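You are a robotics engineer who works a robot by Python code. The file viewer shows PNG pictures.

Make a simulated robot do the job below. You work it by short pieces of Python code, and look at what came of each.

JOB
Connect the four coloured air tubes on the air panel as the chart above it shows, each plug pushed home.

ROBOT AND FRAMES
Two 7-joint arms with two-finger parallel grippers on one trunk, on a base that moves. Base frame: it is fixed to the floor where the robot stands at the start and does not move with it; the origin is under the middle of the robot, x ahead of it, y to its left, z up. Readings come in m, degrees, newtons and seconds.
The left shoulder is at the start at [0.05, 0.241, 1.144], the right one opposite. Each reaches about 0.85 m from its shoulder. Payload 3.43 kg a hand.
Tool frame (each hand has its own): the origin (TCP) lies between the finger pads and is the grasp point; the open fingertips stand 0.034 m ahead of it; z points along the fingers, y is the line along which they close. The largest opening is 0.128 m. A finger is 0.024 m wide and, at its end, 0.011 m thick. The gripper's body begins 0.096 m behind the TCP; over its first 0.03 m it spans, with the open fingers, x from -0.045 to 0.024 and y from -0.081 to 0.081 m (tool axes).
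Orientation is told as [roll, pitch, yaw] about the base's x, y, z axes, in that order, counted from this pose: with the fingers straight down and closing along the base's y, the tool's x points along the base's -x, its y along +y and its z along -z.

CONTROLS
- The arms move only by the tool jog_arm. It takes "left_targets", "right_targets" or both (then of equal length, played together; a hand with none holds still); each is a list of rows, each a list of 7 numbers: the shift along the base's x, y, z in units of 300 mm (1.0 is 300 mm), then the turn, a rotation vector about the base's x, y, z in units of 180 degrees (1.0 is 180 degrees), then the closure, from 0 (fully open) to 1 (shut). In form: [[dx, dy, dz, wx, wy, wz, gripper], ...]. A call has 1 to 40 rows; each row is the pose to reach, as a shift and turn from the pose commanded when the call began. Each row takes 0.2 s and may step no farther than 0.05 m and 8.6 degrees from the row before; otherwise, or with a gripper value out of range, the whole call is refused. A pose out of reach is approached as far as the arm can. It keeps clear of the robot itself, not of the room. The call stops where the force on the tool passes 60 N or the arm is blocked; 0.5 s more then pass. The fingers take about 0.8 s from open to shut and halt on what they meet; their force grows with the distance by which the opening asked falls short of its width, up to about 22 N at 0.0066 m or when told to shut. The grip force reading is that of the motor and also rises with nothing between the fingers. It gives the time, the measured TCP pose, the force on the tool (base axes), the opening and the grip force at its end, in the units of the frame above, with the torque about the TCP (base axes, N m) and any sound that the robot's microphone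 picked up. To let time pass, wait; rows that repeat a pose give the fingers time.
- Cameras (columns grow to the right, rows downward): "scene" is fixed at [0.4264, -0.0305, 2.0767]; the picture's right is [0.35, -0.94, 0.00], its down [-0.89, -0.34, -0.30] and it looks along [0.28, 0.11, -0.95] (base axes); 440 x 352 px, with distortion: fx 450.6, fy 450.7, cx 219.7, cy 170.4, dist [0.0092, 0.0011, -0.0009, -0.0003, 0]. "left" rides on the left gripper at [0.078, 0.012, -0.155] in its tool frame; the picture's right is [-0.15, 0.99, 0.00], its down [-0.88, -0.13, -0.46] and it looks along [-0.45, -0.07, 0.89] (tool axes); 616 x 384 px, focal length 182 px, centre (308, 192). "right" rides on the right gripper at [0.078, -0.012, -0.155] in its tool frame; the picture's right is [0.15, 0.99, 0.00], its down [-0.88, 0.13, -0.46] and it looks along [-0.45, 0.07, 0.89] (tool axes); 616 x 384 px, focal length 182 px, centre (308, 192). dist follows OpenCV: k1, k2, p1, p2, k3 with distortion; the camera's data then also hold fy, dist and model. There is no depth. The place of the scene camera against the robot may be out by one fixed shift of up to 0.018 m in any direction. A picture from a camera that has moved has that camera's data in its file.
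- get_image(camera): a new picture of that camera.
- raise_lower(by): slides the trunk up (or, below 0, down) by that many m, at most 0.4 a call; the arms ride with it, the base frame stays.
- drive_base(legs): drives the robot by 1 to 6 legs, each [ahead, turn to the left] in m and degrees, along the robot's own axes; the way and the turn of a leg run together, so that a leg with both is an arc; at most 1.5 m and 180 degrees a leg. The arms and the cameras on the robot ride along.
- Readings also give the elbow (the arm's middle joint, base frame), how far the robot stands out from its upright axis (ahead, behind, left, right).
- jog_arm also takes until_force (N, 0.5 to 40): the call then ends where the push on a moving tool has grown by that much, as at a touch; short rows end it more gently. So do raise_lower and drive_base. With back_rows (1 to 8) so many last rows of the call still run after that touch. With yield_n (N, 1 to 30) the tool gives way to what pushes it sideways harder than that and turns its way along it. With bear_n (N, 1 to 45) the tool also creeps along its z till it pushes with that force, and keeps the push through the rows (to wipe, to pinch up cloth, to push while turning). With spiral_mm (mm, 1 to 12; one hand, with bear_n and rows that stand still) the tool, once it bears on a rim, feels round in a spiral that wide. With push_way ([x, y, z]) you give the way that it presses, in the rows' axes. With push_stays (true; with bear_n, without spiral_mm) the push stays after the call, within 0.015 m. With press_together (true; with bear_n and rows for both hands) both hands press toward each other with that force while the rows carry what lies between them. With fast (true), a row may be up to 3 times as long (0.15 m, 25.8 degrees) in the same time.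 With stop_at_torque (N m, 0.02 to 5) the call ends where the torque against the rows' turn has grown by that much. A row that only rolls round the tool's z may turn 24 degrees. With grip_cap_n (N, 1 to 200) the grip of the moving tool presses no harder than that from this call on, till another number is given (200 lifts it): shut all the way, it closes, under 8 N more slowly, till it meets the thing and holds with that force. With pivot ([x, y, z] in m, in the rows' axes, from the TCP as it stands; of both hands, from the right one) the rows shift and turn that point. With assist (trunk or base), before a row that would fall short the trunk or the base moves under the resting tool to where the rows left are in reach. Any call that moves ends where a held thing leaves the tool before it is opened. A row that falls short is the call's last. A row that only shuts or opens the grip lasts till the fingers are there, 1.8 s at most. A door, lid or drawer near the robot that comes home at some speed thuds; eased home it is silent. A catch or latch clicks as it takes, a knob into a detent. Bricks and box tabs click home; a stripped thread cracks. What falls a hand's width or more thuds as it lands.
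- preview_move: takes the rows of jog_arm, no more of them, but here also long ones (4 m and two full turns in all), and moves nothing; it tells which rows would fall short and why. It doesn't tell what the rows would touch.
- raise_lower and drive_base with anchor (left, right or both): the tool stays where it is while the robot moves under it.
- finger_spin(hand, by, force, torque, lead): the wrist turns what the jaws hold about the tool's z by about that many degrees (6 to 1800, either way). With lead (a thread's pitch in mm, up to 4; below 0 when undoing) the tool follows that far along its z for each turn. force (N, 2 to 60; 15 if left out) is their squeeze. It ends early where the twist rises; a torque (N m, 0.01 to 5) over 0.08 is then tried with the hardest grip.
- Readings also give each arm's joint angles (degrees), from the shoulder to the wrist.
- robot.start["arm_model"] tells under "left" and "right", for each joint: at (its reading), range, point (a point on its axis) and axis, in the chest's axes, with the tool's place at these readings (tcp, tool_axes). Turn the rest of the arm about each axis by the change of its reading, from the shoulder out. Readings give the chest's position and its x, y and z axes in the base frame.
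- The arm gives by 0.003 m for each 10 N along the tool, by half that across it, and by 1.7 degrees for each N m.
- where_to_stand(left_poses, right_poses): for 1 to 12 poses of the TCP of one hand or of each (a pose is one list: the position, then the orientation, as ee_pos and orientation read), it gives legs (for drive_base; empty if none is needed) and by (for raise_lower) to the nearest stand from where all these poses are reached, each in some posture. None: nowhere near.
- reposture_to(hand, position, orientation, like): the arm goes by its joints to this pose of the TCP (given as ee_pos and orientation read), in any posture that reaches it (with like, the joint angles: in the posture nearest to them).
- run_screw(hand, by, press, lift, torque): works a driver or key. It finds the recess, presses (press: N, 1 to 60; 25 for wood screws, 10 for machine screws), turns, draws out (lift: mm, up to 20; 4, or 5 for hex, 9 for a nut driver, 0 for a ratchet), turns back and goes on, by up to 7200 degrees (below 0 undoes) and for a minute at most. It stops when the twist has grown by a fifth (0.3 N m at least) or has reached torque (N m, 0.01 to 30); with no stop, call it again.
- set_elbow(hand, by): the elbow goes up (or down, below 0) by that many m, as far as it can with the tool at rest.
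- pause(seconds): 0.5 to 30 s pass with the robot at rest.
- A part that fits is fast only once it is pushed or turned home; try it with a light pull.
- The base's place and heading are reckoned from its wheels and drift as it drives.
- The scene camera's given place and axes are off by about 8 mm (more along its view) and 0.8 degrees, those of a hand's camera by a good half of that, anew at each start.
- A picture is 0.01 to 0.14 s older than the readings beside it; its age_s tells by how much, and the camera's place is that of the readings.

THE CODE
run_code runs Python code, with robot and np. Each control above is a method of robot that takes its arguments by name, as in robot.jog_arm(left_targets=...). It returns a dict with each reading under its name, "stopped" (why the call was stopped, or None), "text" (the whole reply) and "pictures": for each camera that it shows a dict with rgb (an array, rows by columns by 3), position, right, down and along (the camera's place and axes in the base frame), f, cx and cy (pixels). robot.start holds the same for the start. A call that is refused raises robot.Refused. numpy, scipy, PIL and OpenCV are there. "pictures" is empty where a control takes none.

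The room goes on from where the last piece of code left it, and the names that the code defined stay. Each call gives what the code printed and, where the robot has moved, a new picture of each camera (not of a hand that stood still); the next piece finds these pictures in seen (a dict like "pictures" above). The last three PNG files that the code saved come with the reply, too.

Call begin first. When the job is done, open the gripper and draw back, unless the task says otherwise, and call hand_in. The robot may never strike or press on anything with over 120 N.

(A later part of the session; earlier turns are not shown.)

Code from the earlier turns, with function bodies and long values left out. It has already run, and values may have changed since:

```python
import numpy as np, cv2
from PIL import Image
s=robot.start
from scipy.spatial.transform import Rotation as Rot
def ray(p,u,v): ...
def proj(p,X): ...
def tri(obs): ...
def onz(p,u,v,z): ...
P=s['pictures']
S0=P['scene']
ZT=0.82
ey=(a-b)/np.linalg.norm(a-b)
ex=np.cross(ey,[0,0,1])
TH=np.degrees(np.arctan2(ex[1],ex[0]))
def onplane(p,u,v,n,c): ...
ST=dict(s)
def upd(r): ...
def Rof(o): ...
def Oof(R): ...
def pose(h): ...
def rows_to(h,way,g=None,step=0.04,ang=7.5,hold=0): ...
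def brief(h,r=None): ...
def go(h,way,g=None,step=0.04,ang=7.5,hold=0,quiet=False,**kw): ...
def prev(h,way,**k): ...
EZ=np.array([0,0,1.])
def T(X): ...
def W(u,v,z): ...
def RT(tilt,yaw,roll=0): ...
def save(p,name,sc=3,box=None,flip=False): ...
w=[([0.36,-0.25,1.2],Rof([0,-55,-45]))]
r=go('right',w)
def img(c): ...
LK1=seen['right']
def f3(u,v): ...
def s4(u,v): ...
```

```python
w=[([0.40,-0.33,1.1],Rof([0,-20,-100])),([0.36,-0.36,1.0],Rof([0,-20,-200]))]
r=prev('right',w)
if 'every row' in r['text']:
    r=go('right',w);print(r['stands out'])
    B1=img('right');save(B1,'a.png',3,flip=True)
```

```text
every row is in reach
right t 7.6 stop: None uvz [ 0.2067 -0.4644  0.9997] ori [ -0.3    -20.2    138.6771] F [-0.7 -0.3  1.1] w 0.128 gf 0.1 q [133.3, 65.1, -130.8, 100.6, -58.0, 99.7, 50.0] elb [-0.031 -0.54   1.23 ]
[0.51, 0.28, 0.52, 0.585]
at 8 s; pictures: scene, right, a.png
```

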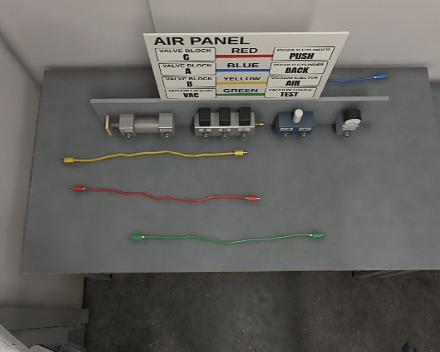

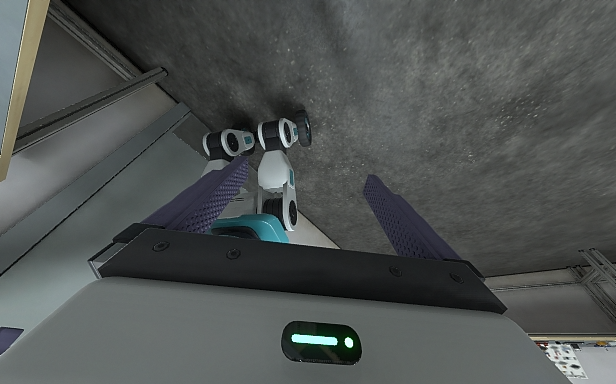

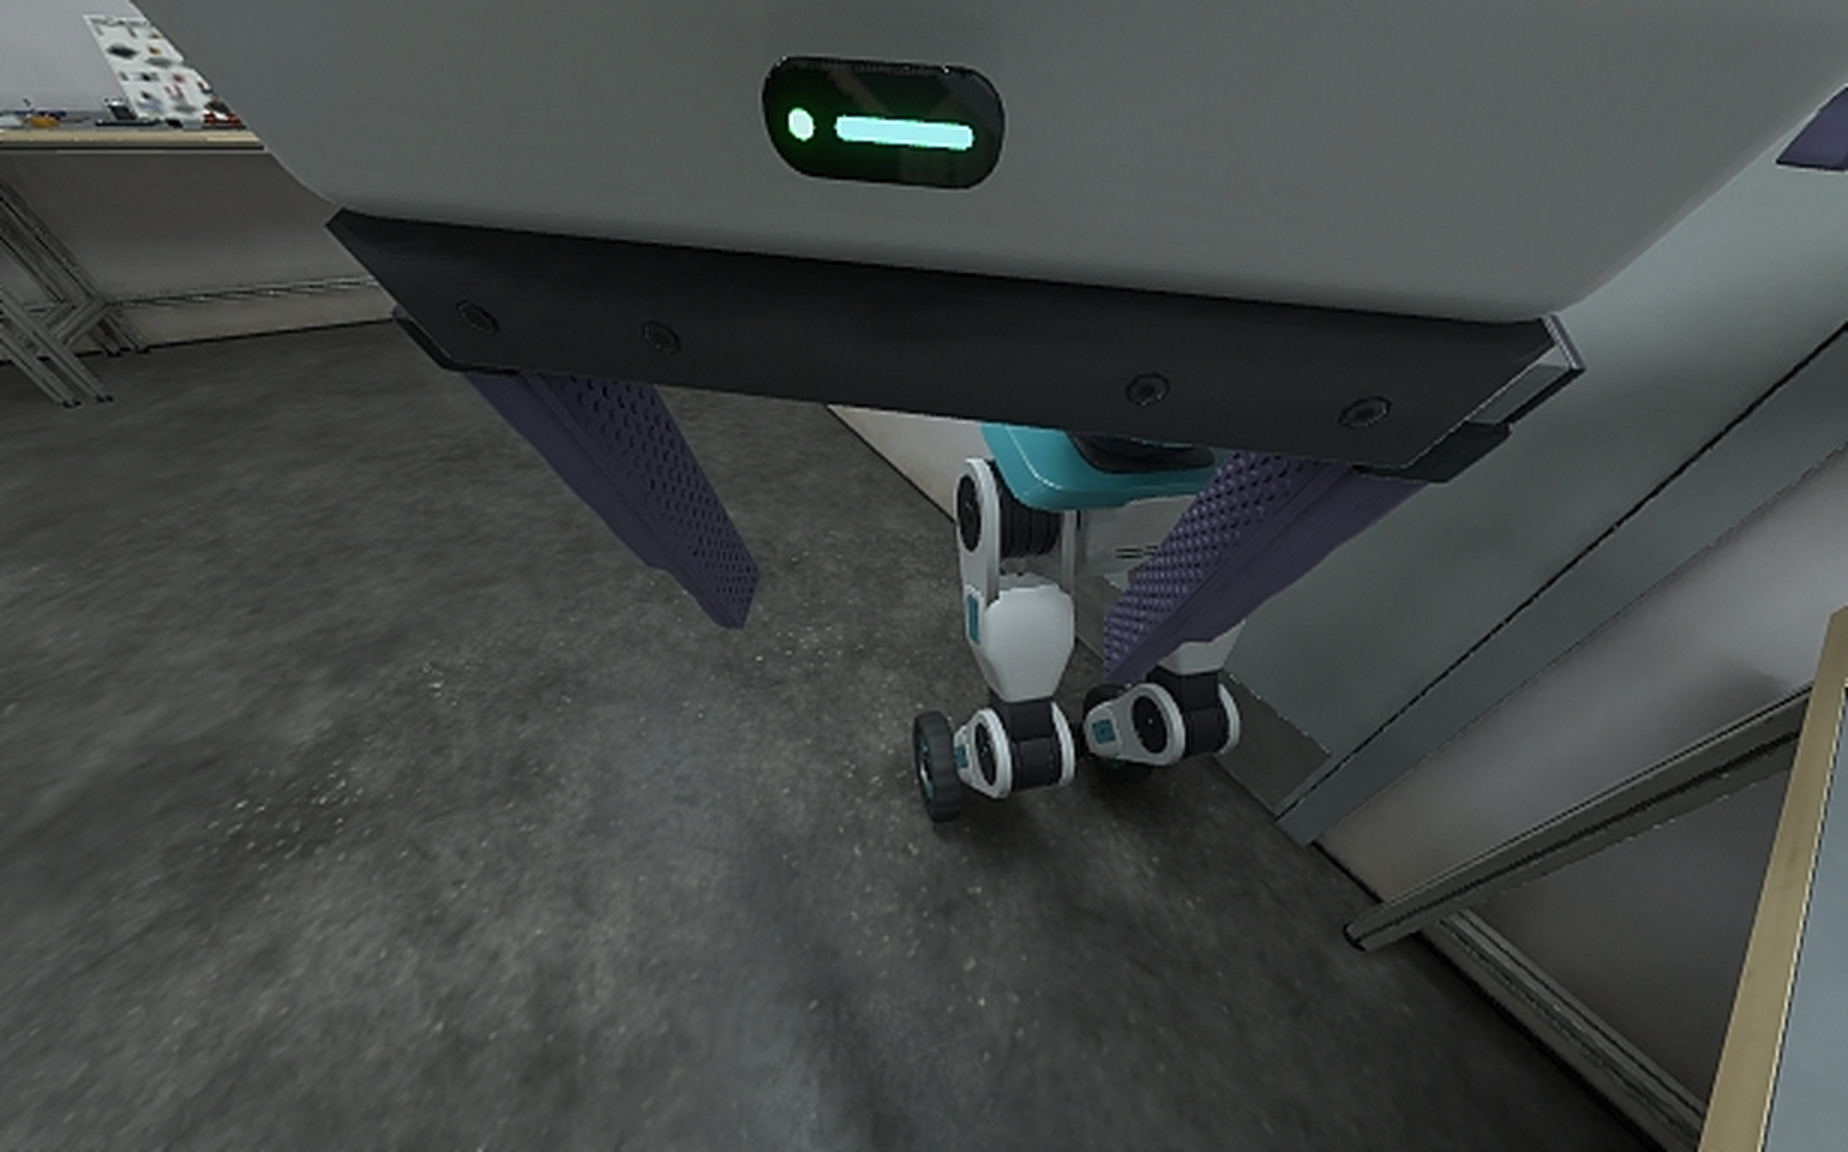

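```python
w=[([0.33,-0.38,1.0],Rof([0,-50,-220]))]
r=prev('right',w)
if 'every row' in r['text']:
    r=go('right',w);print(r['stands out'])
    B2=img('right');save(B2,'a.png',3,flip=True)
```

```text
every row is in reach
right t 9.0 stop: None uvz [ 0.1714 -0.4745  0.9986] ori [ -0.4    -49.8    119.5771] F [ 0.2 -0.3  0.7] w 0.128 gf 0.2 q [119.8, 67.4, -129.9, 81.1, -38.7, 112.7, 52.9] elb [-0.029 -0.548  1.197]
[0.516, 0.28, 0.52, 0.585]
at 9 s; pictures: scene, right, a.png
```

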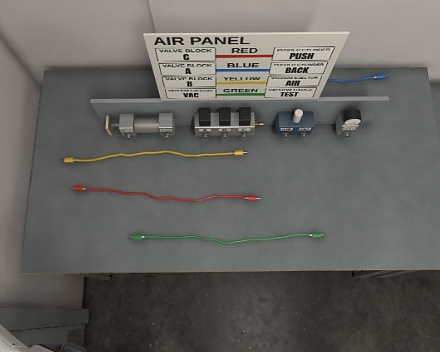

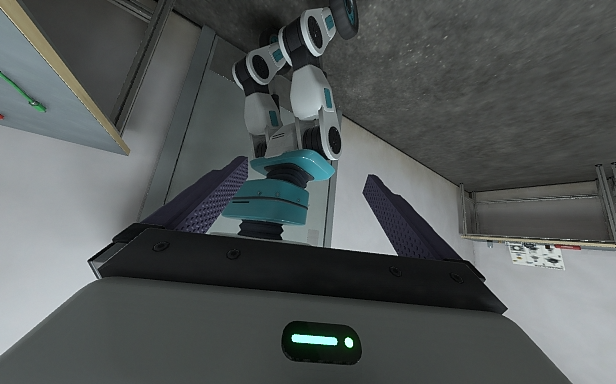

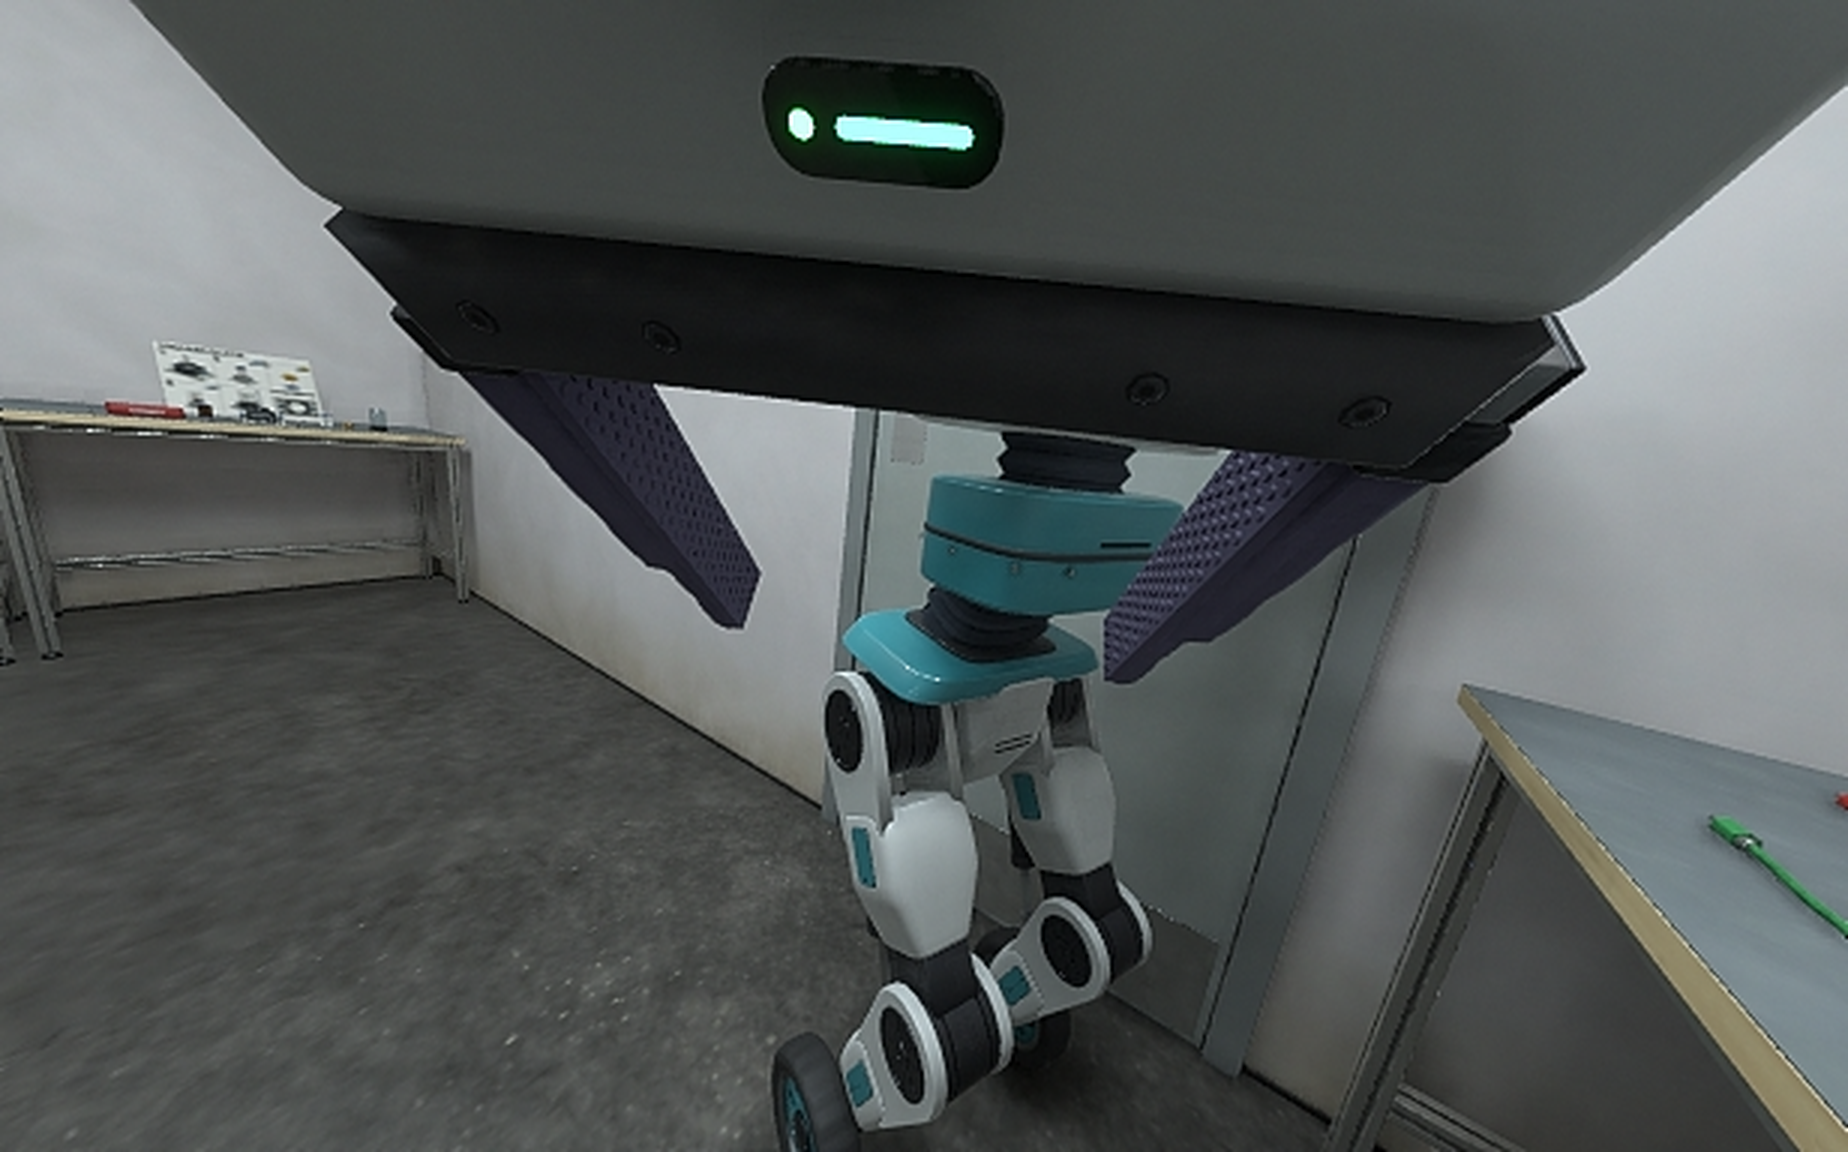

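```python
print(tri([(P['right'],888/3-.33,89/3-.33),(B2,*f3(1072,572))]))
print(tri([(B1,*f3(1040,508)),(B2,*f3(925,703))]))
print(tri([(B1,*f3(1035,760)),(B2,*f3(975,1040))]))
print('table corner',T(tri([(P['right'],499,169),(P['left'],439,150),(B2,*f3(1464,685))])[0]))
for tilt,yaw in [(20,-90),(30,-45),(40,0),(30,0)]:
    R=RT(tilt,yaw); p=W(1.088,-0.689,0.826)-0.027*R[:,2]
    r=robot.where_to_stand(right_poses=[list(p)+list(Oof(R))]);print(tilt,yaw,r['text'])
```

```text
(array([ 0.1369, -0.077 ,  0.9424]), [0.0046, 0.0046])
(array([ 0.0286, -0.1382,  0.7638]), [0.0016, 0.0016])
(array([ 0.1754, -0.1361,  0.4616]), [0.002, 0.002])
table corner [0.4933 0.3663 0.8156]
20 -90 legs: [[0.0, -39.8], [0.5858, 0.0], [0.0, 129.8]]
by: -0.1
30 -45 legs: [[0.0, -39.8], [0.5858, 0.0], [0.0, 129.8]]
by: -0.1
40 0 legs: [[0.0, -26.6], [0.5031, 0.0], [0.0, 56.6]]
by: 0.0
30 0 legs: [[0.0, -39.8], [0.5858, 0.0], [0.0, 99.8]]
by: 0.0
at 9 s; pictures: scene
```

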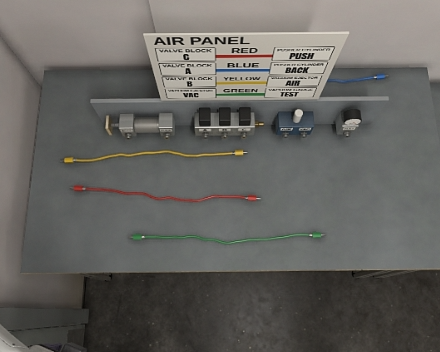

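```python
w=[([0.38,-0.33,1.08],Rof([0,-20,-120])),([0.33,-0.2,1.12],Rof([0,-15,0]))]
r=prev('right',w)
if 'every row' in r['text']:
    r=go('right',w)
    r=upd(robot.drive_base(legs=[[0,-37.0],[0.50,0],[0,58.0]]));print(r['text'])
    b=r['robot x, y, heading'];print(T([b[0],b[1],0]),b[2]-TH)
```

```text
right hand would fall short: row 26, 27, 28, 29, 30, 31 (row 26: joint 1, 7 at its end (1 is at the shoulder); short by 0.003 m and 88.0 degrees; another posture of the arm reaches the last pose; with assist the robot looks for a place from which the rows are in reach)
at 9 s; pictures: scene
```

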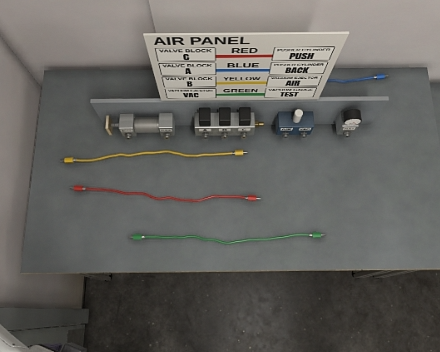

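```python
from scipy.optimize import least_squares
AM=s['arm_model']
def fk(h,q,chest=None):
    m=AM[h];Rr=np.eye(3);t=np.zeros(3);pts=[]
    for i in range(7):
        a=np.array(m['axis'][i]);a=a/np.linalg.norm(a);p=np.array(m['point'][i])
        pts.append(Rr@p+t)
        Ri=Rot.from_rotvec(a*np.radians(q[i]-m['at'][i])).as_matrix()
        t=t+Rr@(p-Ri@p);Rr=Rr@Ri
    P_=Rr@np.array(m['tcp'])+t;Rt=Rr@np.array(m['tool_axes']).T
    c,A=chest if chest else (np.array(ST['chest position']),np.array(ST['chest axes']).T)
    return c+A@P_,A@Rt,[c+A@x for x in pts]
def chestat(u,v,hd,z=1.143): return W(u,v,z),Rot.from_euler('z',hd+TH,degrees=True).as_matrix()
def ik(h,p,R,q0,chest=None,wq=0.0005):
    rg=np.array(AM[h]['range']);mid=rg.mean(1);half=(rg[:,1]-rg[:,0])/2
    def f(q):
        a,B,_=fk(h,q,chest)
        return np.r_[(a-p)*10,Rot.from_matrix(B@R.T).as_rotvec()*2,((q-mid)/half)**3*0.01]
    r=least_squares(f,np.clip(q0,rg[:,0]+1,rg[:,1]-1),bounds=(rg[:,0],rg[:,1]))
    a,B,pts=fk(h,r.x,chest)
    return r.x.round(0),round(float(np.linalg.norm(a-p)),4),round(float(np.degrees(np.linalg.norm(Rot.from_matrix(B@R.T).as_rotvec()))),1),T(pts[3]).round(3)
a,B,pts=fk('right',ST['right_joint angles']);print(a,ST['right_ee_pos'],Oof(B),ST['right_orientation'],pts[3],ST['right_elbow'])
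ch=chestat(0.27,-0.42,0)
qs={'left':AM['left']['at'],'right':AM['right']['at']}
for h,lst in {'right':[(0.594,-0.454,-90),(0.70,-0.27,-90),(0.84,-0.24,-90),(0.84,-0.545,0),(0.84,-0.25,0),(0.59,-0.2,90)],'left':[(0.594,-0.454,-90),(0.70,-0.27,-90),(0.84,-0.24,-90),(0.84,-0.42,0),(0.84,-0.25,0),(0.84,0.08,0),(0.59,0.05,90),(0.73,0.2,90)]}.items():
    for u,v,y in lst:
        R=RT(20,y);p=W(u,v,0.83 if y else 0.87)-0.027*R[:,2]
        print(h,u,v,y,ik(h,p,R,np.array(qs[h]),ch))
```

```text
[ 0.33   -0.3806  0.9993] [0.3302, -0.3814, 0.9986] [ -0.3778 -49.8001 140.558 ] [-0.4, -49.8, 140.6] [ 0.1723 -0.5217  1.1991] [0.1697, -0.5217, 1.1974]
right 0.594 -0.454 -90 (array([ 100.,   -0., -111.,  103.,  -81.,   87.,   10.]), 0.0, 0.0, array([ 0.626, -0.641,  1.191]))
right 0.7 -0.27 -90 (array([  81.,  -23.,  -90.,   54., -104.,   99.,  -14.]), 0.0246, 8.2, array([ 0.594, -0.522,  1.101]))
right 0.84 -0.24 -90 (array([  83.,  -23.,  -90.,   37., -107.,   84.,  -30.]), 0.0613, 20.5, array([ 0.596, -0.522,  1.11 ]))
right 0.84 -0.545 0 (array([  94.,   30., -101.,   94., -105.,   73., -113.]), 0.0, 0.0, array([ 0.597, -0.8  ,  1.161]))
right 0.84 -0.25 0 (array([  86.,  -23.,  -90.,   41., -112.,   78., -114.]), 0.0049, 1.6, array([ 0.597, -0.522,  1.126]))
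right 0.59 -0.2 90 (array([  86.,  -10.,  -99.,   89.,  -97.,   62., -169.]), 0.0, 0.0, array([ 0.62 , -0.586,  1.121]))
left 0.594 -0.454 -90 (array([  93.,   23., -106.,  121.,  -98.,   56., -171.]), 0.0, 0.0, array([ 0.612, -0.074,  1.153]))
left 0.7 -0.27 -90 (array([ 123.,   35., -147.,  125., -106.,   28., -172.]), 0.0254, 15.6, array([ 0.547, -0.008,  1.269]))
left 0.84 -0.24 -90 (array([ 116.,   32., -147.,  105., -111.,   21., -172.]), 0.0371, 27.4, array([ 0.568, -0.023,  1.247]))
left 0.84 -0.42 0 (array([  95.,    9., -102.,   80., -103.,   74., -106.]), 0.0, 0.0, array([ 0.628, -0.149,  1.165]))
left 0.84 -0.25 0 (array([  93.,   37.,  -99.,   96., -106.,   73., -118.]), 0.0, 0.0, array([ 0.578, -0.006,  1.155]))
left 0.84 0.08 0 (array([  83.,   69.,  -85.,   77.,  -95.,   68., -171.]), 0.0, 0.0, array([0.45 , 0.103, 1.129]))
left 0.59 0.05 90 (array([  53.,   88.,  -66.,  126., -114.,   93.,  -50.]), 0.0, 0.0, array([0.348, 0.13 , 1.132]))
left 0.73 0.2 90 (array([  81.,   72.,  -91.,   76., -111.,   83.,  -83.]), 0.0, 0.0, array([0.433, 0.11 , 1.126]))
at 9 s; pictures: none, as the robot has not moved
```

```python
p=np.array([0.40,-0.22,1.08]);R=Rof([0,-20,-10])
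sol=ik('right',p,R,np.array(qs['right']));print(sol)
r=upd(robot.reposture_to(hand='right',position=list(p),orientation=list(Oof(R)),like=list(sol[0])));brief('right',r);print(r['stands out'])
```

```text
(array([ 126.,   54.,  -97.,  126.,  -79.,   93., -100.]), 0.0, 0.0, array([ 0.023, -0.525,  1.258]))
right t 12.6 stop: None uvz [ 0.2937 -0.3492  1.0809] ori [  0.     -20.     -30.9229] F [-0.2 -0.5  0.5] w 0.128 gf 0.0 q [122.4, 54.8, -92.2, 125.5, -80.5, 95.4, -100.1] elb [ 0.028 -0.528  1.249]
[0.434, 0.28, 0.52, 0.542]
at 13 s; pictures: scene, right
```

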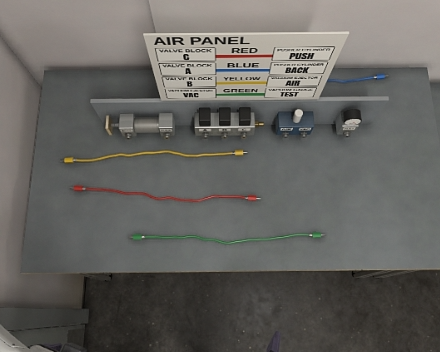

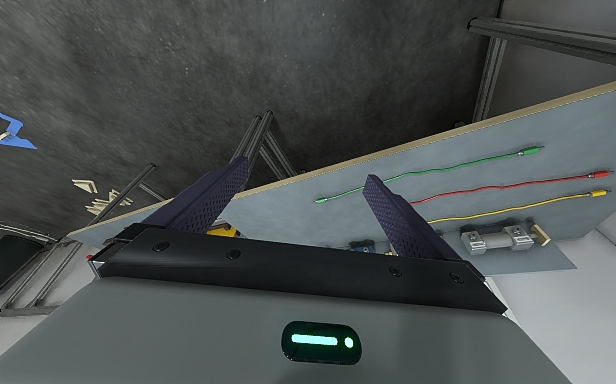

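```python
print('leg',T(onz(seen['right'],269,112,0)))
r=upd(robot.drive_base(legs=[[0,-37.0],[0.50,0],[0,58.0]]));print(r['text'])
def base():
    b=ST['robot x, y, heading'];return T([b[0],b[1],0])[:2],round(b[2]-TH,1)
print(base())
```

```text
leg [ 0.5335 -0.7905  0.    ]
t: 19.9
left_ee_pos: [0.5573, -0.0432, 1.1363]
left_orientation: [0.0, 0.0, 21.4]
left_ft_force: [0.5, -0.2, -1.2]
left_wrist_torque: [0.02, 0.01, 0.06]
left_gripper_width: 0.128
left_grip_force: 0.0
left_joint angles: [110.0, 45.4, -56.3, 127.7, -45.6, 115.2, -82.8]
left_elbow: [0.4802, 0.214, 1.2324]
right_ee_pos: [0.8519, -0.3629, 1.0808]
right_orientation: [0.0, -19.8, 11.4]
right_ft_force: [0.3, -0.4, 0.7]
right_wrist_torque: [0.02, 0.02, 0.02]
right_gripper_width: 0.128
right_grip_force: 0.2
right_joint angles: [122.2, 54.7, -92.2, 125.3, -80.5, 95.5, -100.0]
right_elbow: [0.7756, -0.6777, 1.2484]
trunk travel left (down, up): [-0.315, 0.086]
robot x, y, heading: [0.3973, -0.3047, 21.4]
stands out: [0.435, 0.28, 0.52, 0.542]
chest position: [0.3978, -0.304, 1.1441]
chest axes: [[0.9313, 0.3642, 0.0], [-0.3642, 0.9313, 0.0002], [0.0, -0.0002, 1.0]]
(array([ 0.2615, -0.4269]), np.float64(0.4))
at 20 s; pictures: scene, right, left
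```

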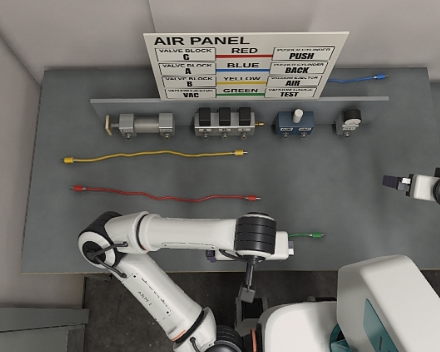

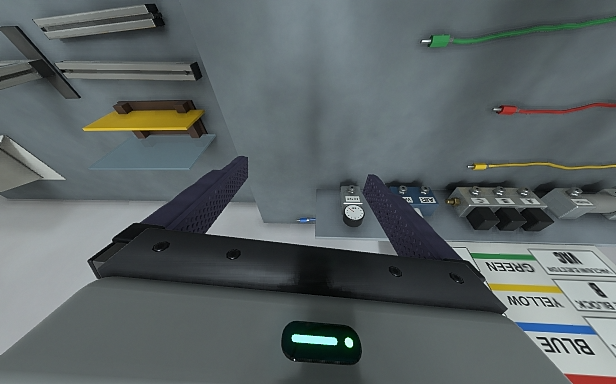

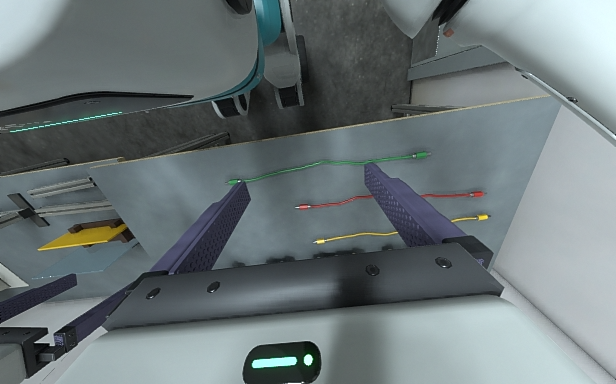

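```python
A1=seen['right'];L1=seen['left']
for nm,(u,v) in {'gR':(440,41),'rR':(508,110),'yR':(481,167),'bR':(305,220),'BR':(263,222)}.items(): print(nm,T(onz(A1,u,v,0.823)))
for nm,(u,v) in {'gR':(233,182),'gL':(420,155),'rR':(303,207),'rL':(476,194),'yR':(320,241),'yL':(483,217),'FL':(560,99),'FR':(87,167)}.items(): print(nm,T(onz(L1,u,v,0.823)))
w=[(W(0.86,-0.74,1.05),RT(20,0))]
r=prev('right',w)
if 'every row' in r['text']:
    r=go('right',w);A2=img('right');save(A2,'a.png',3,flip=True)
```

```text
gR [ 0.5903 -0.4471  0.823 ]
rR [ 0.6988 -0.2669  0.823 ]
yR [ 0.8403 -0.2276  0.823 ]
bR [ 1.0917 -0.6799  0.823 ]
BR [ 1.1117 -0.8395  0.823 ]
gR [ 0.6039 -0.4676  0.823 ]
gL [0.5989 0.0412 0.823 ]
rR [ 0.713  -0.2859  0.823 ]
rL [0.7404 0.2177 0.823 ]
yR [ 0.8528 -0.2502  0.823 ]
yL [0.8281 0.2613 0.823 ]
FL [0.51   0.3406 0.823 ]
FR [ 0.5057 -0.8424  0.823 ]
every row is in reach
right t 21.5 stop: None uvz [ 0.8577 -0.7391  1.0493] ori [  0.3    -20.      -0.0229] F [ 0.2 -0.5 -0.2] w 0.128 gf 0.2 q [109.2, 49.2, -95.8, 82.3, -89.6, 83.5, -146.5] elb [ 0.523 -0.888  1.213]
at 21 s; pictures: scene, right, a.png
```

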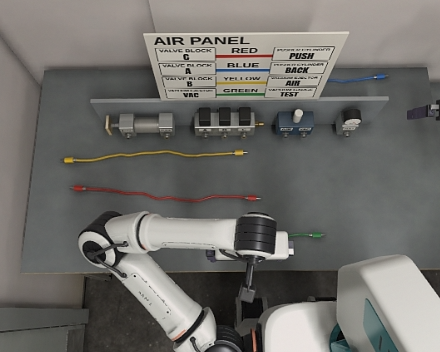

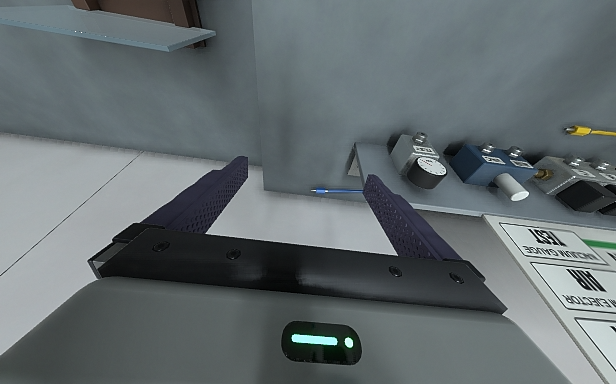

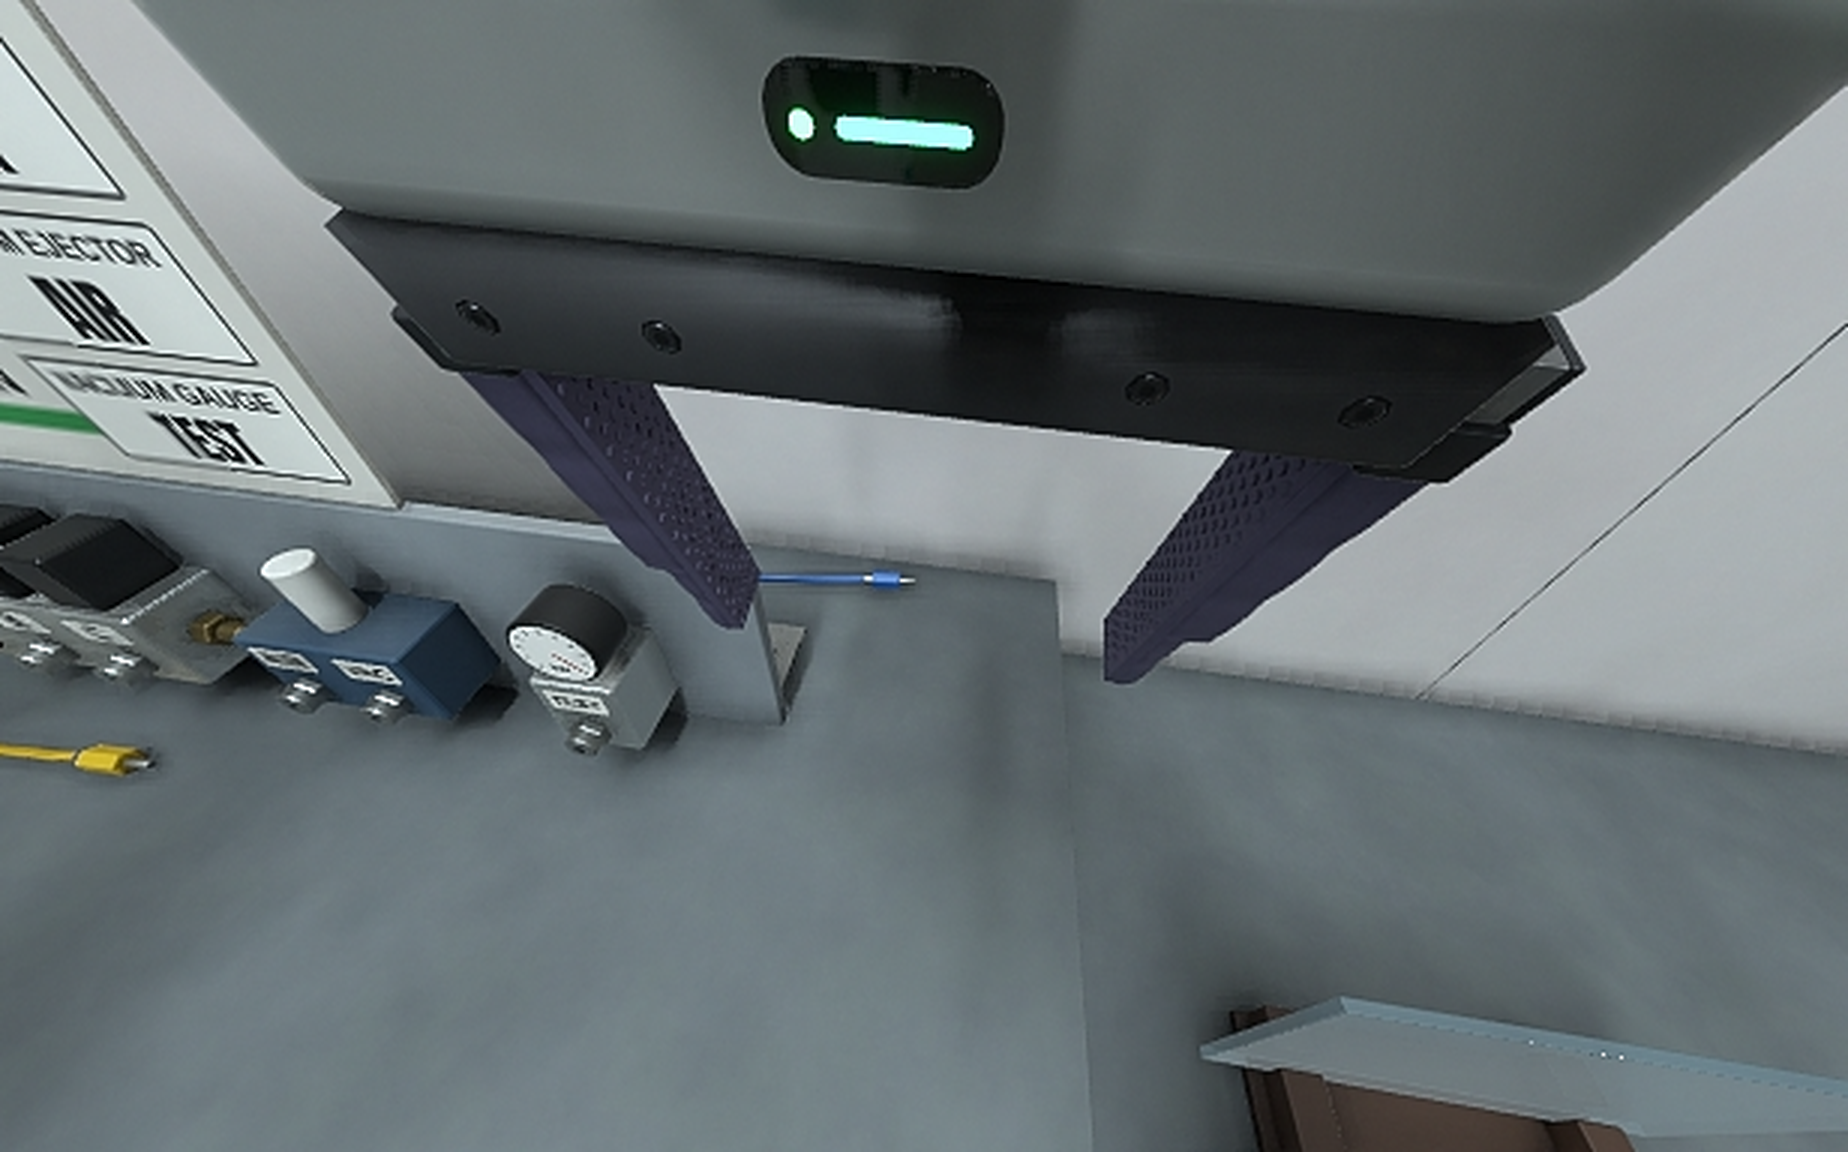

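```python
def vline(obs):
    A=np.zeros((2,2));b=np.zeros(2)
    for o in obs:
        o,d=ray(*o);o=T(o)[:2];d=T(d)[:2];d/=np.linalg.norm(d);M=np.eye(2)-np.outer(d,d);A+=M;b+=M@o
    return np.linalg.solve(A,b)
print('seam',vline([(A2,*f3(1425,695)),(A2,*f3(1848,325)),(LK1,*f3(780,400)),(LK1,*f3(765,680))]))
print('corner',vline([(S0,*s4(0,150)),(S0,*s4(165,345)),(L1,495,262),(L1,530,285)]))
for nm,a in {'bR':(886,580),'BR':(1056,581),'panelRbot':(783,722),'foot':(806,626),'yR':(100,760)}.items(): print(nm,T(onz(A2,*f3(*a),0.823 if nm in('bR','yR') else 0.816)))
print(T(tri([(A2,*f3(886,580)),(A1,305,220),(S0,*s4(1523,306))])[0]))
print('glass',T(tri([(A2,*f3(1342,1000)),(A1,195,163)])[0]),T(tri([(A2,*f3(1203,1050)),(A1,216,135)])[0]))
def Rg(yaw,tilt,lean):  # lean: fingers lean toward +u after yaw
    return Rot.from_rotvec(-np.radians(lean)*ey).as_matrix()@RT(tilt,yaw)
for st in [(0.30,-0.427,30),(0.33,-0.41,25),(0.26,-0.427,45)]:
  for yaw,tilt,lean in [(-90,0,25),(-90,15,25),(-60,20,15),(-45,30,0)]:
    R=Rg(yaw,tilt,lean);p=W(1.09,-0.68,0.823)-0.027*R[:,2]
    print(st,yaw,tilt,lean,ik('right',p,R,np.array(ST['right_joint angles']),chestat(*st)),'wrist',T(p-0.236*R[:,2]).round(3),'cam',T(p+R@[0.078,-0.012,-0.155]).round(3))
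```

```text
seam [ 1.0017 -1.0844]
corner [0.9107 0.2464]
bR [ 1.0875 -0.686   0.823 ]
BR [ 1.1229 -0.8431  0.816 ]
panelRbot [ 0.9349 -0.6387  0.816 ]
foot [ 1.0269 -0.6284  0.816 ]
yR [ 0.8345 -0.228   0.823 ]
[ 1.0836 -0.6838  0.8278]
glass [ 0.8157 -0.9539  0.8472] [ 0.8059 -0.9383  0.7266]
(0.3, -0.427, 30) -90 0 25 (array([  71.,   71.,  -78.,   69., -107.,   60.,  -58.]), 0.0, 0.0, array([ 0.707, -0.801,  1.107])) wrist [ 0.979 -0.68   1.061] cam [ 1.002 -0.602  0.983]
(0.3, -0.427, 30) -90 15 25 (array([  80.,   63.,  -91.,   69., -119.,   69.,  -43.]), 0.0, 0.0, array([ 0.732, -0.766,  1.114])) wrist [ 0.983 -0.612  1.053] cam [ 1.013 -0.558  0.959]
(0.3, -0.427, 30) -60 20 15 (array([  81.,   62.,  -93.,   68., -121.,   70.,  -73.]), 0.0, 0.0, array([ 0.735, -0.76 ,  1.115])) wrist [ 0.983 -0.602  1.05 ] cam [ 0.977 -0.569  0.942]
(0.3, -0.427, 30) -45 30 0 (array([  83.,   58.,  -97.,   63., -118.,   74.,  -92.]), 0.0, 0.0, array([ 0.746, -0.738,  1.118])) wrist [ 0.997 -0.587  1.051] cam [ 0.969 -0.576  0.942]
(0.33, -0.41, 25) -90 0 25 (array([  72.,   68.,  -80.,   73., -108.,   60.,  -56.]), 0.0, 0.0, array([ 0.711, -0.809,  1.106])) wrist [ 0.979 -0.68   1.061] cam [ 1.002 -0.602  0.983]
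(0.33, -0.41, 25) -90 15 25 (array([  81.,   61.,  -93.,   73., -120.,   70.,  -41.]), 0.0, 0.0, array([ 0.737, -0.775,  1.115])) wrist [ 0.983 -0.612  1.053] cam [ 1.013 -0.558  0.959]
(0.33, -0.41, 25) -60 20 15 (array([  82.,   60.,  -95.,   73., -122.,   71.,  -71.]), 0.0, 0.0, array([ 0.741, -0.769,  1.116])) wrist [ 0.983 -0.602  1.05 ] cam [ 0.977 -0.569  0.942]
(0.33, -0.41, 25) -45 30 0 (array([  84.,   56.,  -98.,   68., -119.,   75.,  -90.]), 0.0, 0.0, array([ 0.753, -0.748,  1.12 ])) wrist [ 0.997 -0.587  1.051] cam [ 0.969 -0.576  0.942]
(0.26, -0.427, 45) -90 0 25 (array([ 29.,  89., -44.,  66., -95.,  53., -64.]), 0.0, 0.0, array([ 0.7  , -0.766,  1.134])) wrist [ 0.979 -0.68   1.061] cam [ 1.002 -0.602  0.983]
(0.26, -0.427, 45) -90 15 25 (array([  61.,   83.,  -73.,   68., -117.,   66.,  -48.]), 0.0, 0.0, array([ 0.719, -0.741,  1.12 ])) wrist [ 0.983 -0.612  1.053] cam [ 1.013 -0.558  0.959]
(0.26, -0.427, 45) -60 20 15 (array([  63.,   82.,  -76.,   69., -119.,   67.,  -77.]), 0.0, 0.0, array([ 0.722, -0.736,  1.119])) wrist [ 0.983 -0.602  1.05 ] cam [ 0.977 -0.569  0.942]
(0.26, -0.427, 45) -45 30 0 (array([  71.,   78.,  -84.,   64., -119.,   71.,  -96.]), 0.0, 0.0, array([ 0.734, -0.717,  1.118])) wrist [ 0.997 -0.587  1.051] cam [ 0.969 -0.576  0.942]
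at 21 s; pictures: none, as the robot has not moved
```

```python
def snap(h):
    p=img(h);p=dict(p);p['tcp'],p['Rt']=pose(h);p['hand']=h;return p
CAL={'right':[],'left':[]}
CAL['right'].append(snap('right'))
for (u,v,z,tl,yw) in [(0.72,-0.86,1.08,40,-25),(0.78,-0.66,0.98,45,15),(0.79,-0.55,0.96,20,0),(0.78,-0.45,0.94,45,20),(0.77,-0.47,0.95,40,-30),(0.78,-0.50,0.97,15,-65),(0.70,-0.5,1.0,50,0),(0.80,-0.47,0.93,30,0)]:
    w=[(W(u,v,z),RT(tl,yw))]
    r=robot.preview_move(right_targets=rows_to('right',w))
    if 'every row' not in r['text']: print('skip',u,v,r['text']);continue
    go('right',w,hold=2);CAL['right'].append(snap('right'))
def sheet(ps,name,cols=3,flip=True):
    rows=(len(ps)+cols-1)//cols;I=np.zeros((rows*384,cols*616,3),np.uint8)
    for i,p in enumerate(ps): I[(i//cols)*384:(i//cols+1)*384,(i%cols)*616:(i%cols+1)*616]=p['rgb'][::-1,::-1] if flip else p['rgb']
    Image.fromarray(I).save(name)
sheet(CAL['right'],'sh.png')
```

```text
right t 23.1 stop: None uvz [ 0.7211 -0.8606  1.0797] ori [  0.     -40.3    -25.3229] F [-0.2 -1.   0.6] w 0.128 gf 0.0 q [116.8, 84.8, -93.2, 124.5, -111.0, 90.0, -118.1] elb [ 0.363 -0.977  1.165]
right t 24.9 stop: None uvz [ 0.7815 -0.6607  0.9829] ori [ -0.3    -44.7     15.2771] F [-1.2 -0.9 -0.4] w 0.128 gf 0.1 q [108.3, 68.0, -107.7, 127.1, -120.9, 55.4, -124.1] elb [ 0.444 -0.946  1.173]
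right t 26.3 stop: None uvz [ 0.7887 -0.55    0.9586] ori [  0.2    -20.      -0.1229] F [-0.6  0.   0.4] w 0.128 gf 0.1 q [106.4, 33.0, -102.7, 102.5, -96.3, 76.4, -109.1] elb [ 0.576 -0.819  1.211]
right t 27.9 stop: None uvz [ 0.7814 -0.4503  0.9384] ori [ -0.5    -45.2     20.2771] F [-0.1  0.7  0.7] w 0.128 gf 0.0 q [100.9, 27.8, -108.0, 117.4, -134.6, 63.8, -94.0] elb [ 0.593 -0.791  1.181]
right t 29.8 stop: None uvz [ 0.7695 -0.469   0.9509] ori [  0.3    -40.     -30.0229] F [ 0.6  0.2 -0.5] w 0.128 gf 0.1 q [99.2, 8.0, -100.6, 100.0, -116.9, 100.2, -59.1] elb [ 0.621 -0.69   1.182]
right t 31.7 stop: None uvz [ 0.7809 -0.5     0.9709] ori [  0.1    -14.9    -64.8229] F [0.3 0.3 0.1] w 0.128 gf 0.1 q [98.6, 12.4, -91.3, 78.8, -93.2, 102.0, -49.6] elb [ 0.62  -0.712  1.18 ]
right t 34.3 stop: None uvz [ 0.6978 -0.5     0.9988] ori [  0.     -50.1     -0.0229] F [ 1.1 -0.1  0.6] w 0.128 gf 0.2 q [109.3, 25.3, -103.5, 136.4, -128.1, 93.3, -66.2] elb [ 0.591 -0.782  1.229]
right t 35.8 stop: None uvz [ 0.8002 -0.4705  0.9286] ori [ -0.1    -29.7     -0.1229] F [-0.4  0.4  1.2] w 0.128 gf 0.0 q [100.3, 20.5, -102.8, 100.9, -112.4, 75.3, -94.1] elb [ 0.61  -0.755  1.189]
at 36 s; pictures: scene, right, sh.png
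```

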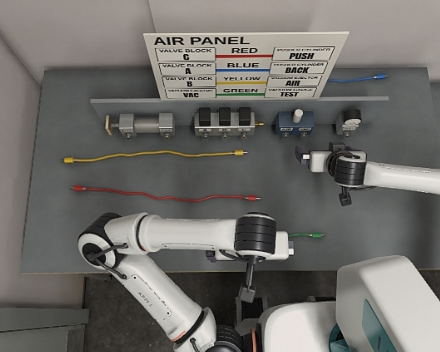

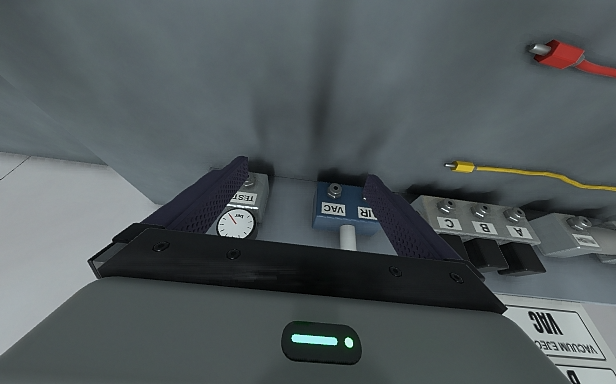

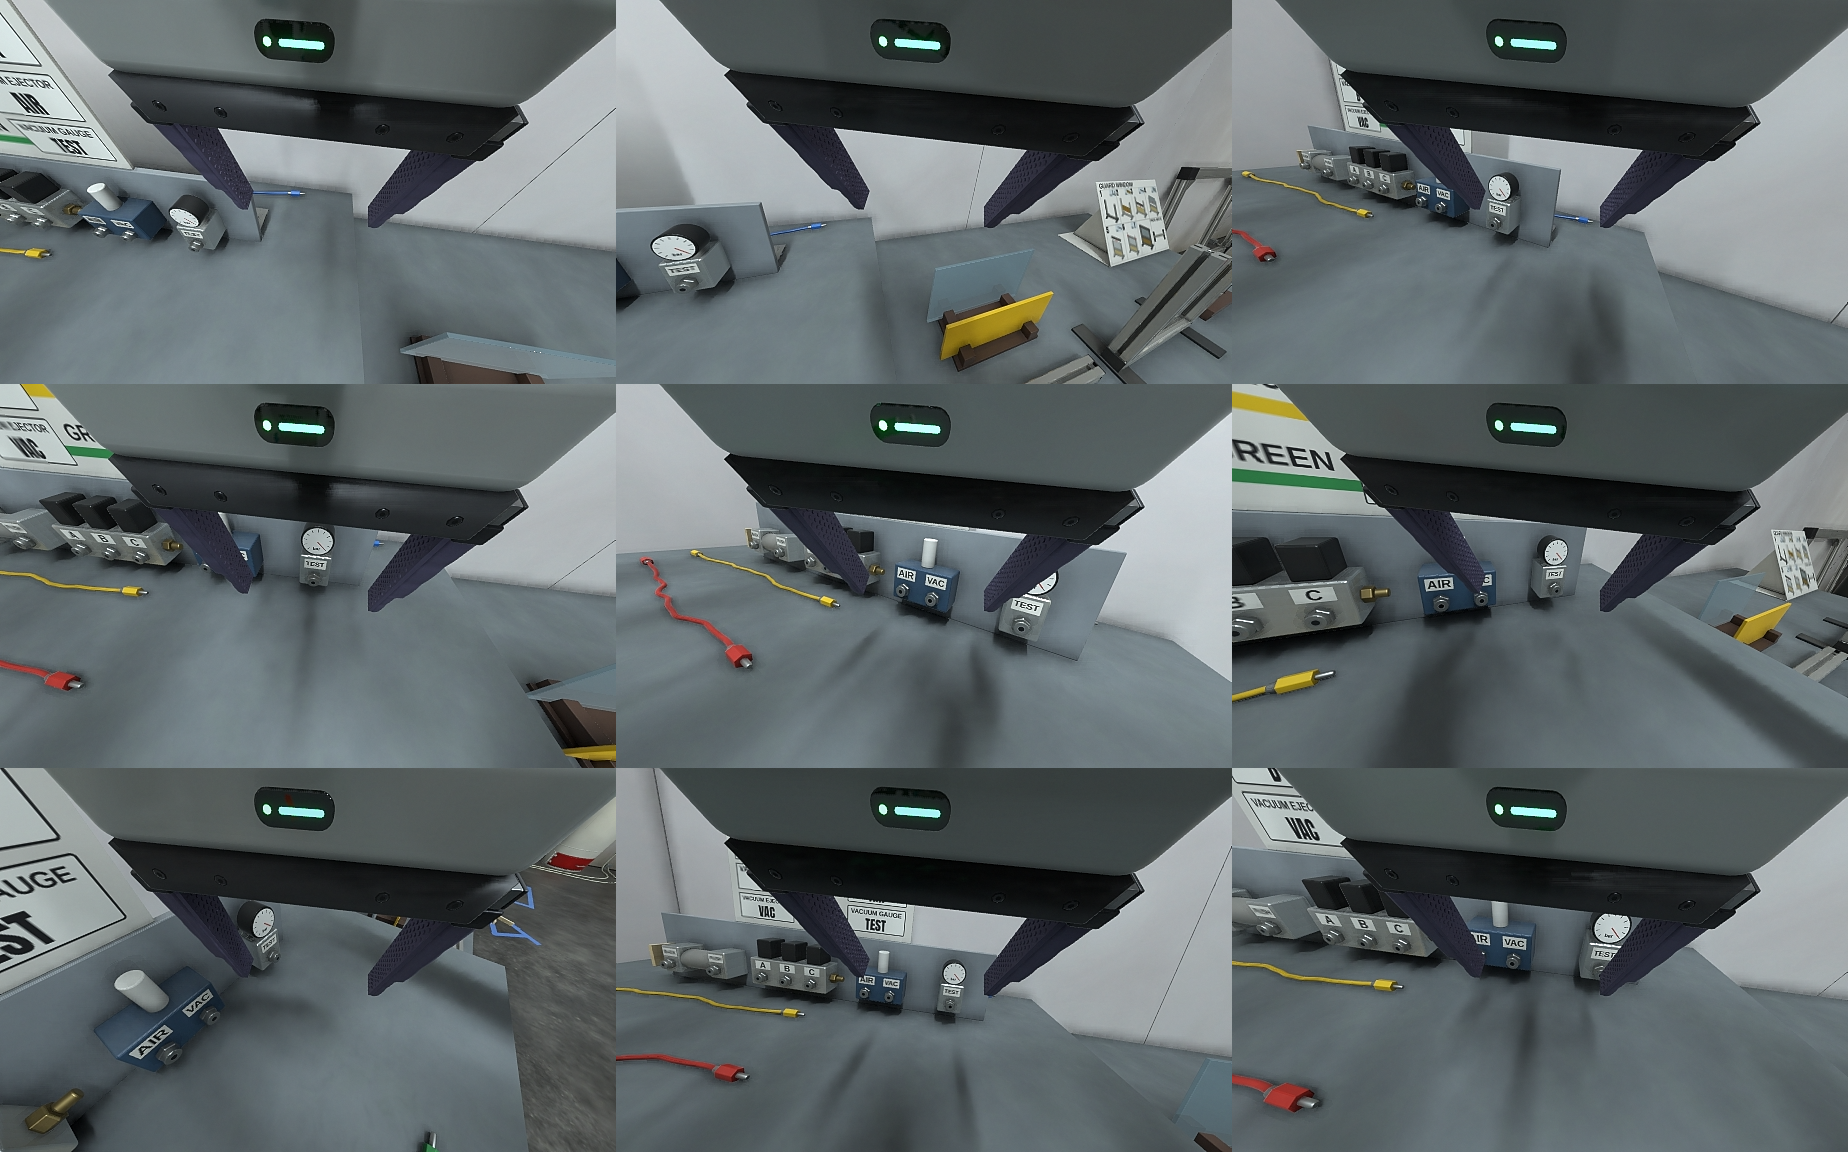

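```python
def sv(I,name): Image.fromarray(np.ascontiguousarray(I)).save(name)
def projN(p,X):
    d=X-p['position'];z=d@p['along'];z=np.where(z>1e-3,z,1e-3)
    return np.stack([p['cx']+p['f']*(d@p['right'])/z,p['cy']+p['f']*(d@p['down'])/z],-1)
def rectU(p,u,v0,v1,z0,z1,res=0.0004):
    vs=np.arange(v0,v1,-res);zs=np.arange(z0,z1,-res)
    V,Z=np.meshgrid(vs,zs);X=u*ex+V[...,None]*ey+Z[...,None]*EZ
    m=projN(p,X).astype(np.float32)
    return cv2.remap(p['rgb'],m[...,0],m[...,1],cv2.INTER_CUBIC)
def rectZ(p,z,u0,u1,v0,v1,res=0.0004):
    us=np.arange(u0,u1,-res);vs=np.arange(v0,v1,-res)
    V,U=np.meshgrid(vs,us);X=U[...,None]*ex+V[...,None]*ey+z*EZ
    m=projN(p,X).astype(np.float32)
    return cv2.remap(p['rgb'],m[...,0],m[...,1],cv2.INTER_CUBIC)
ims=[rectU(p,0.885,-0.10,-0.60,0.965,0.84,0.0005) for p in CAL['right']]
ims.append(np.zeros_like(ims[0]))
sv(np.hstack([np.vstack(ims[:5]),np.vstack(ims[5:])]),'a.png')
C_=CAL['right']
print('seam',vline([(C_[0],615-475,383-231),(C_[0],615-613,383-110),(C_[1],615-(968-616),383-226),(C_[1],615-(982-616),383-148),(C_[7],615-(1143-616),383-(1042-768)),(C_[7],615-(1228-616),383-(850-768))]))
```

```text
seam [ 1.1323 -1.2411]
at 36 s; pictures: a.png
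```

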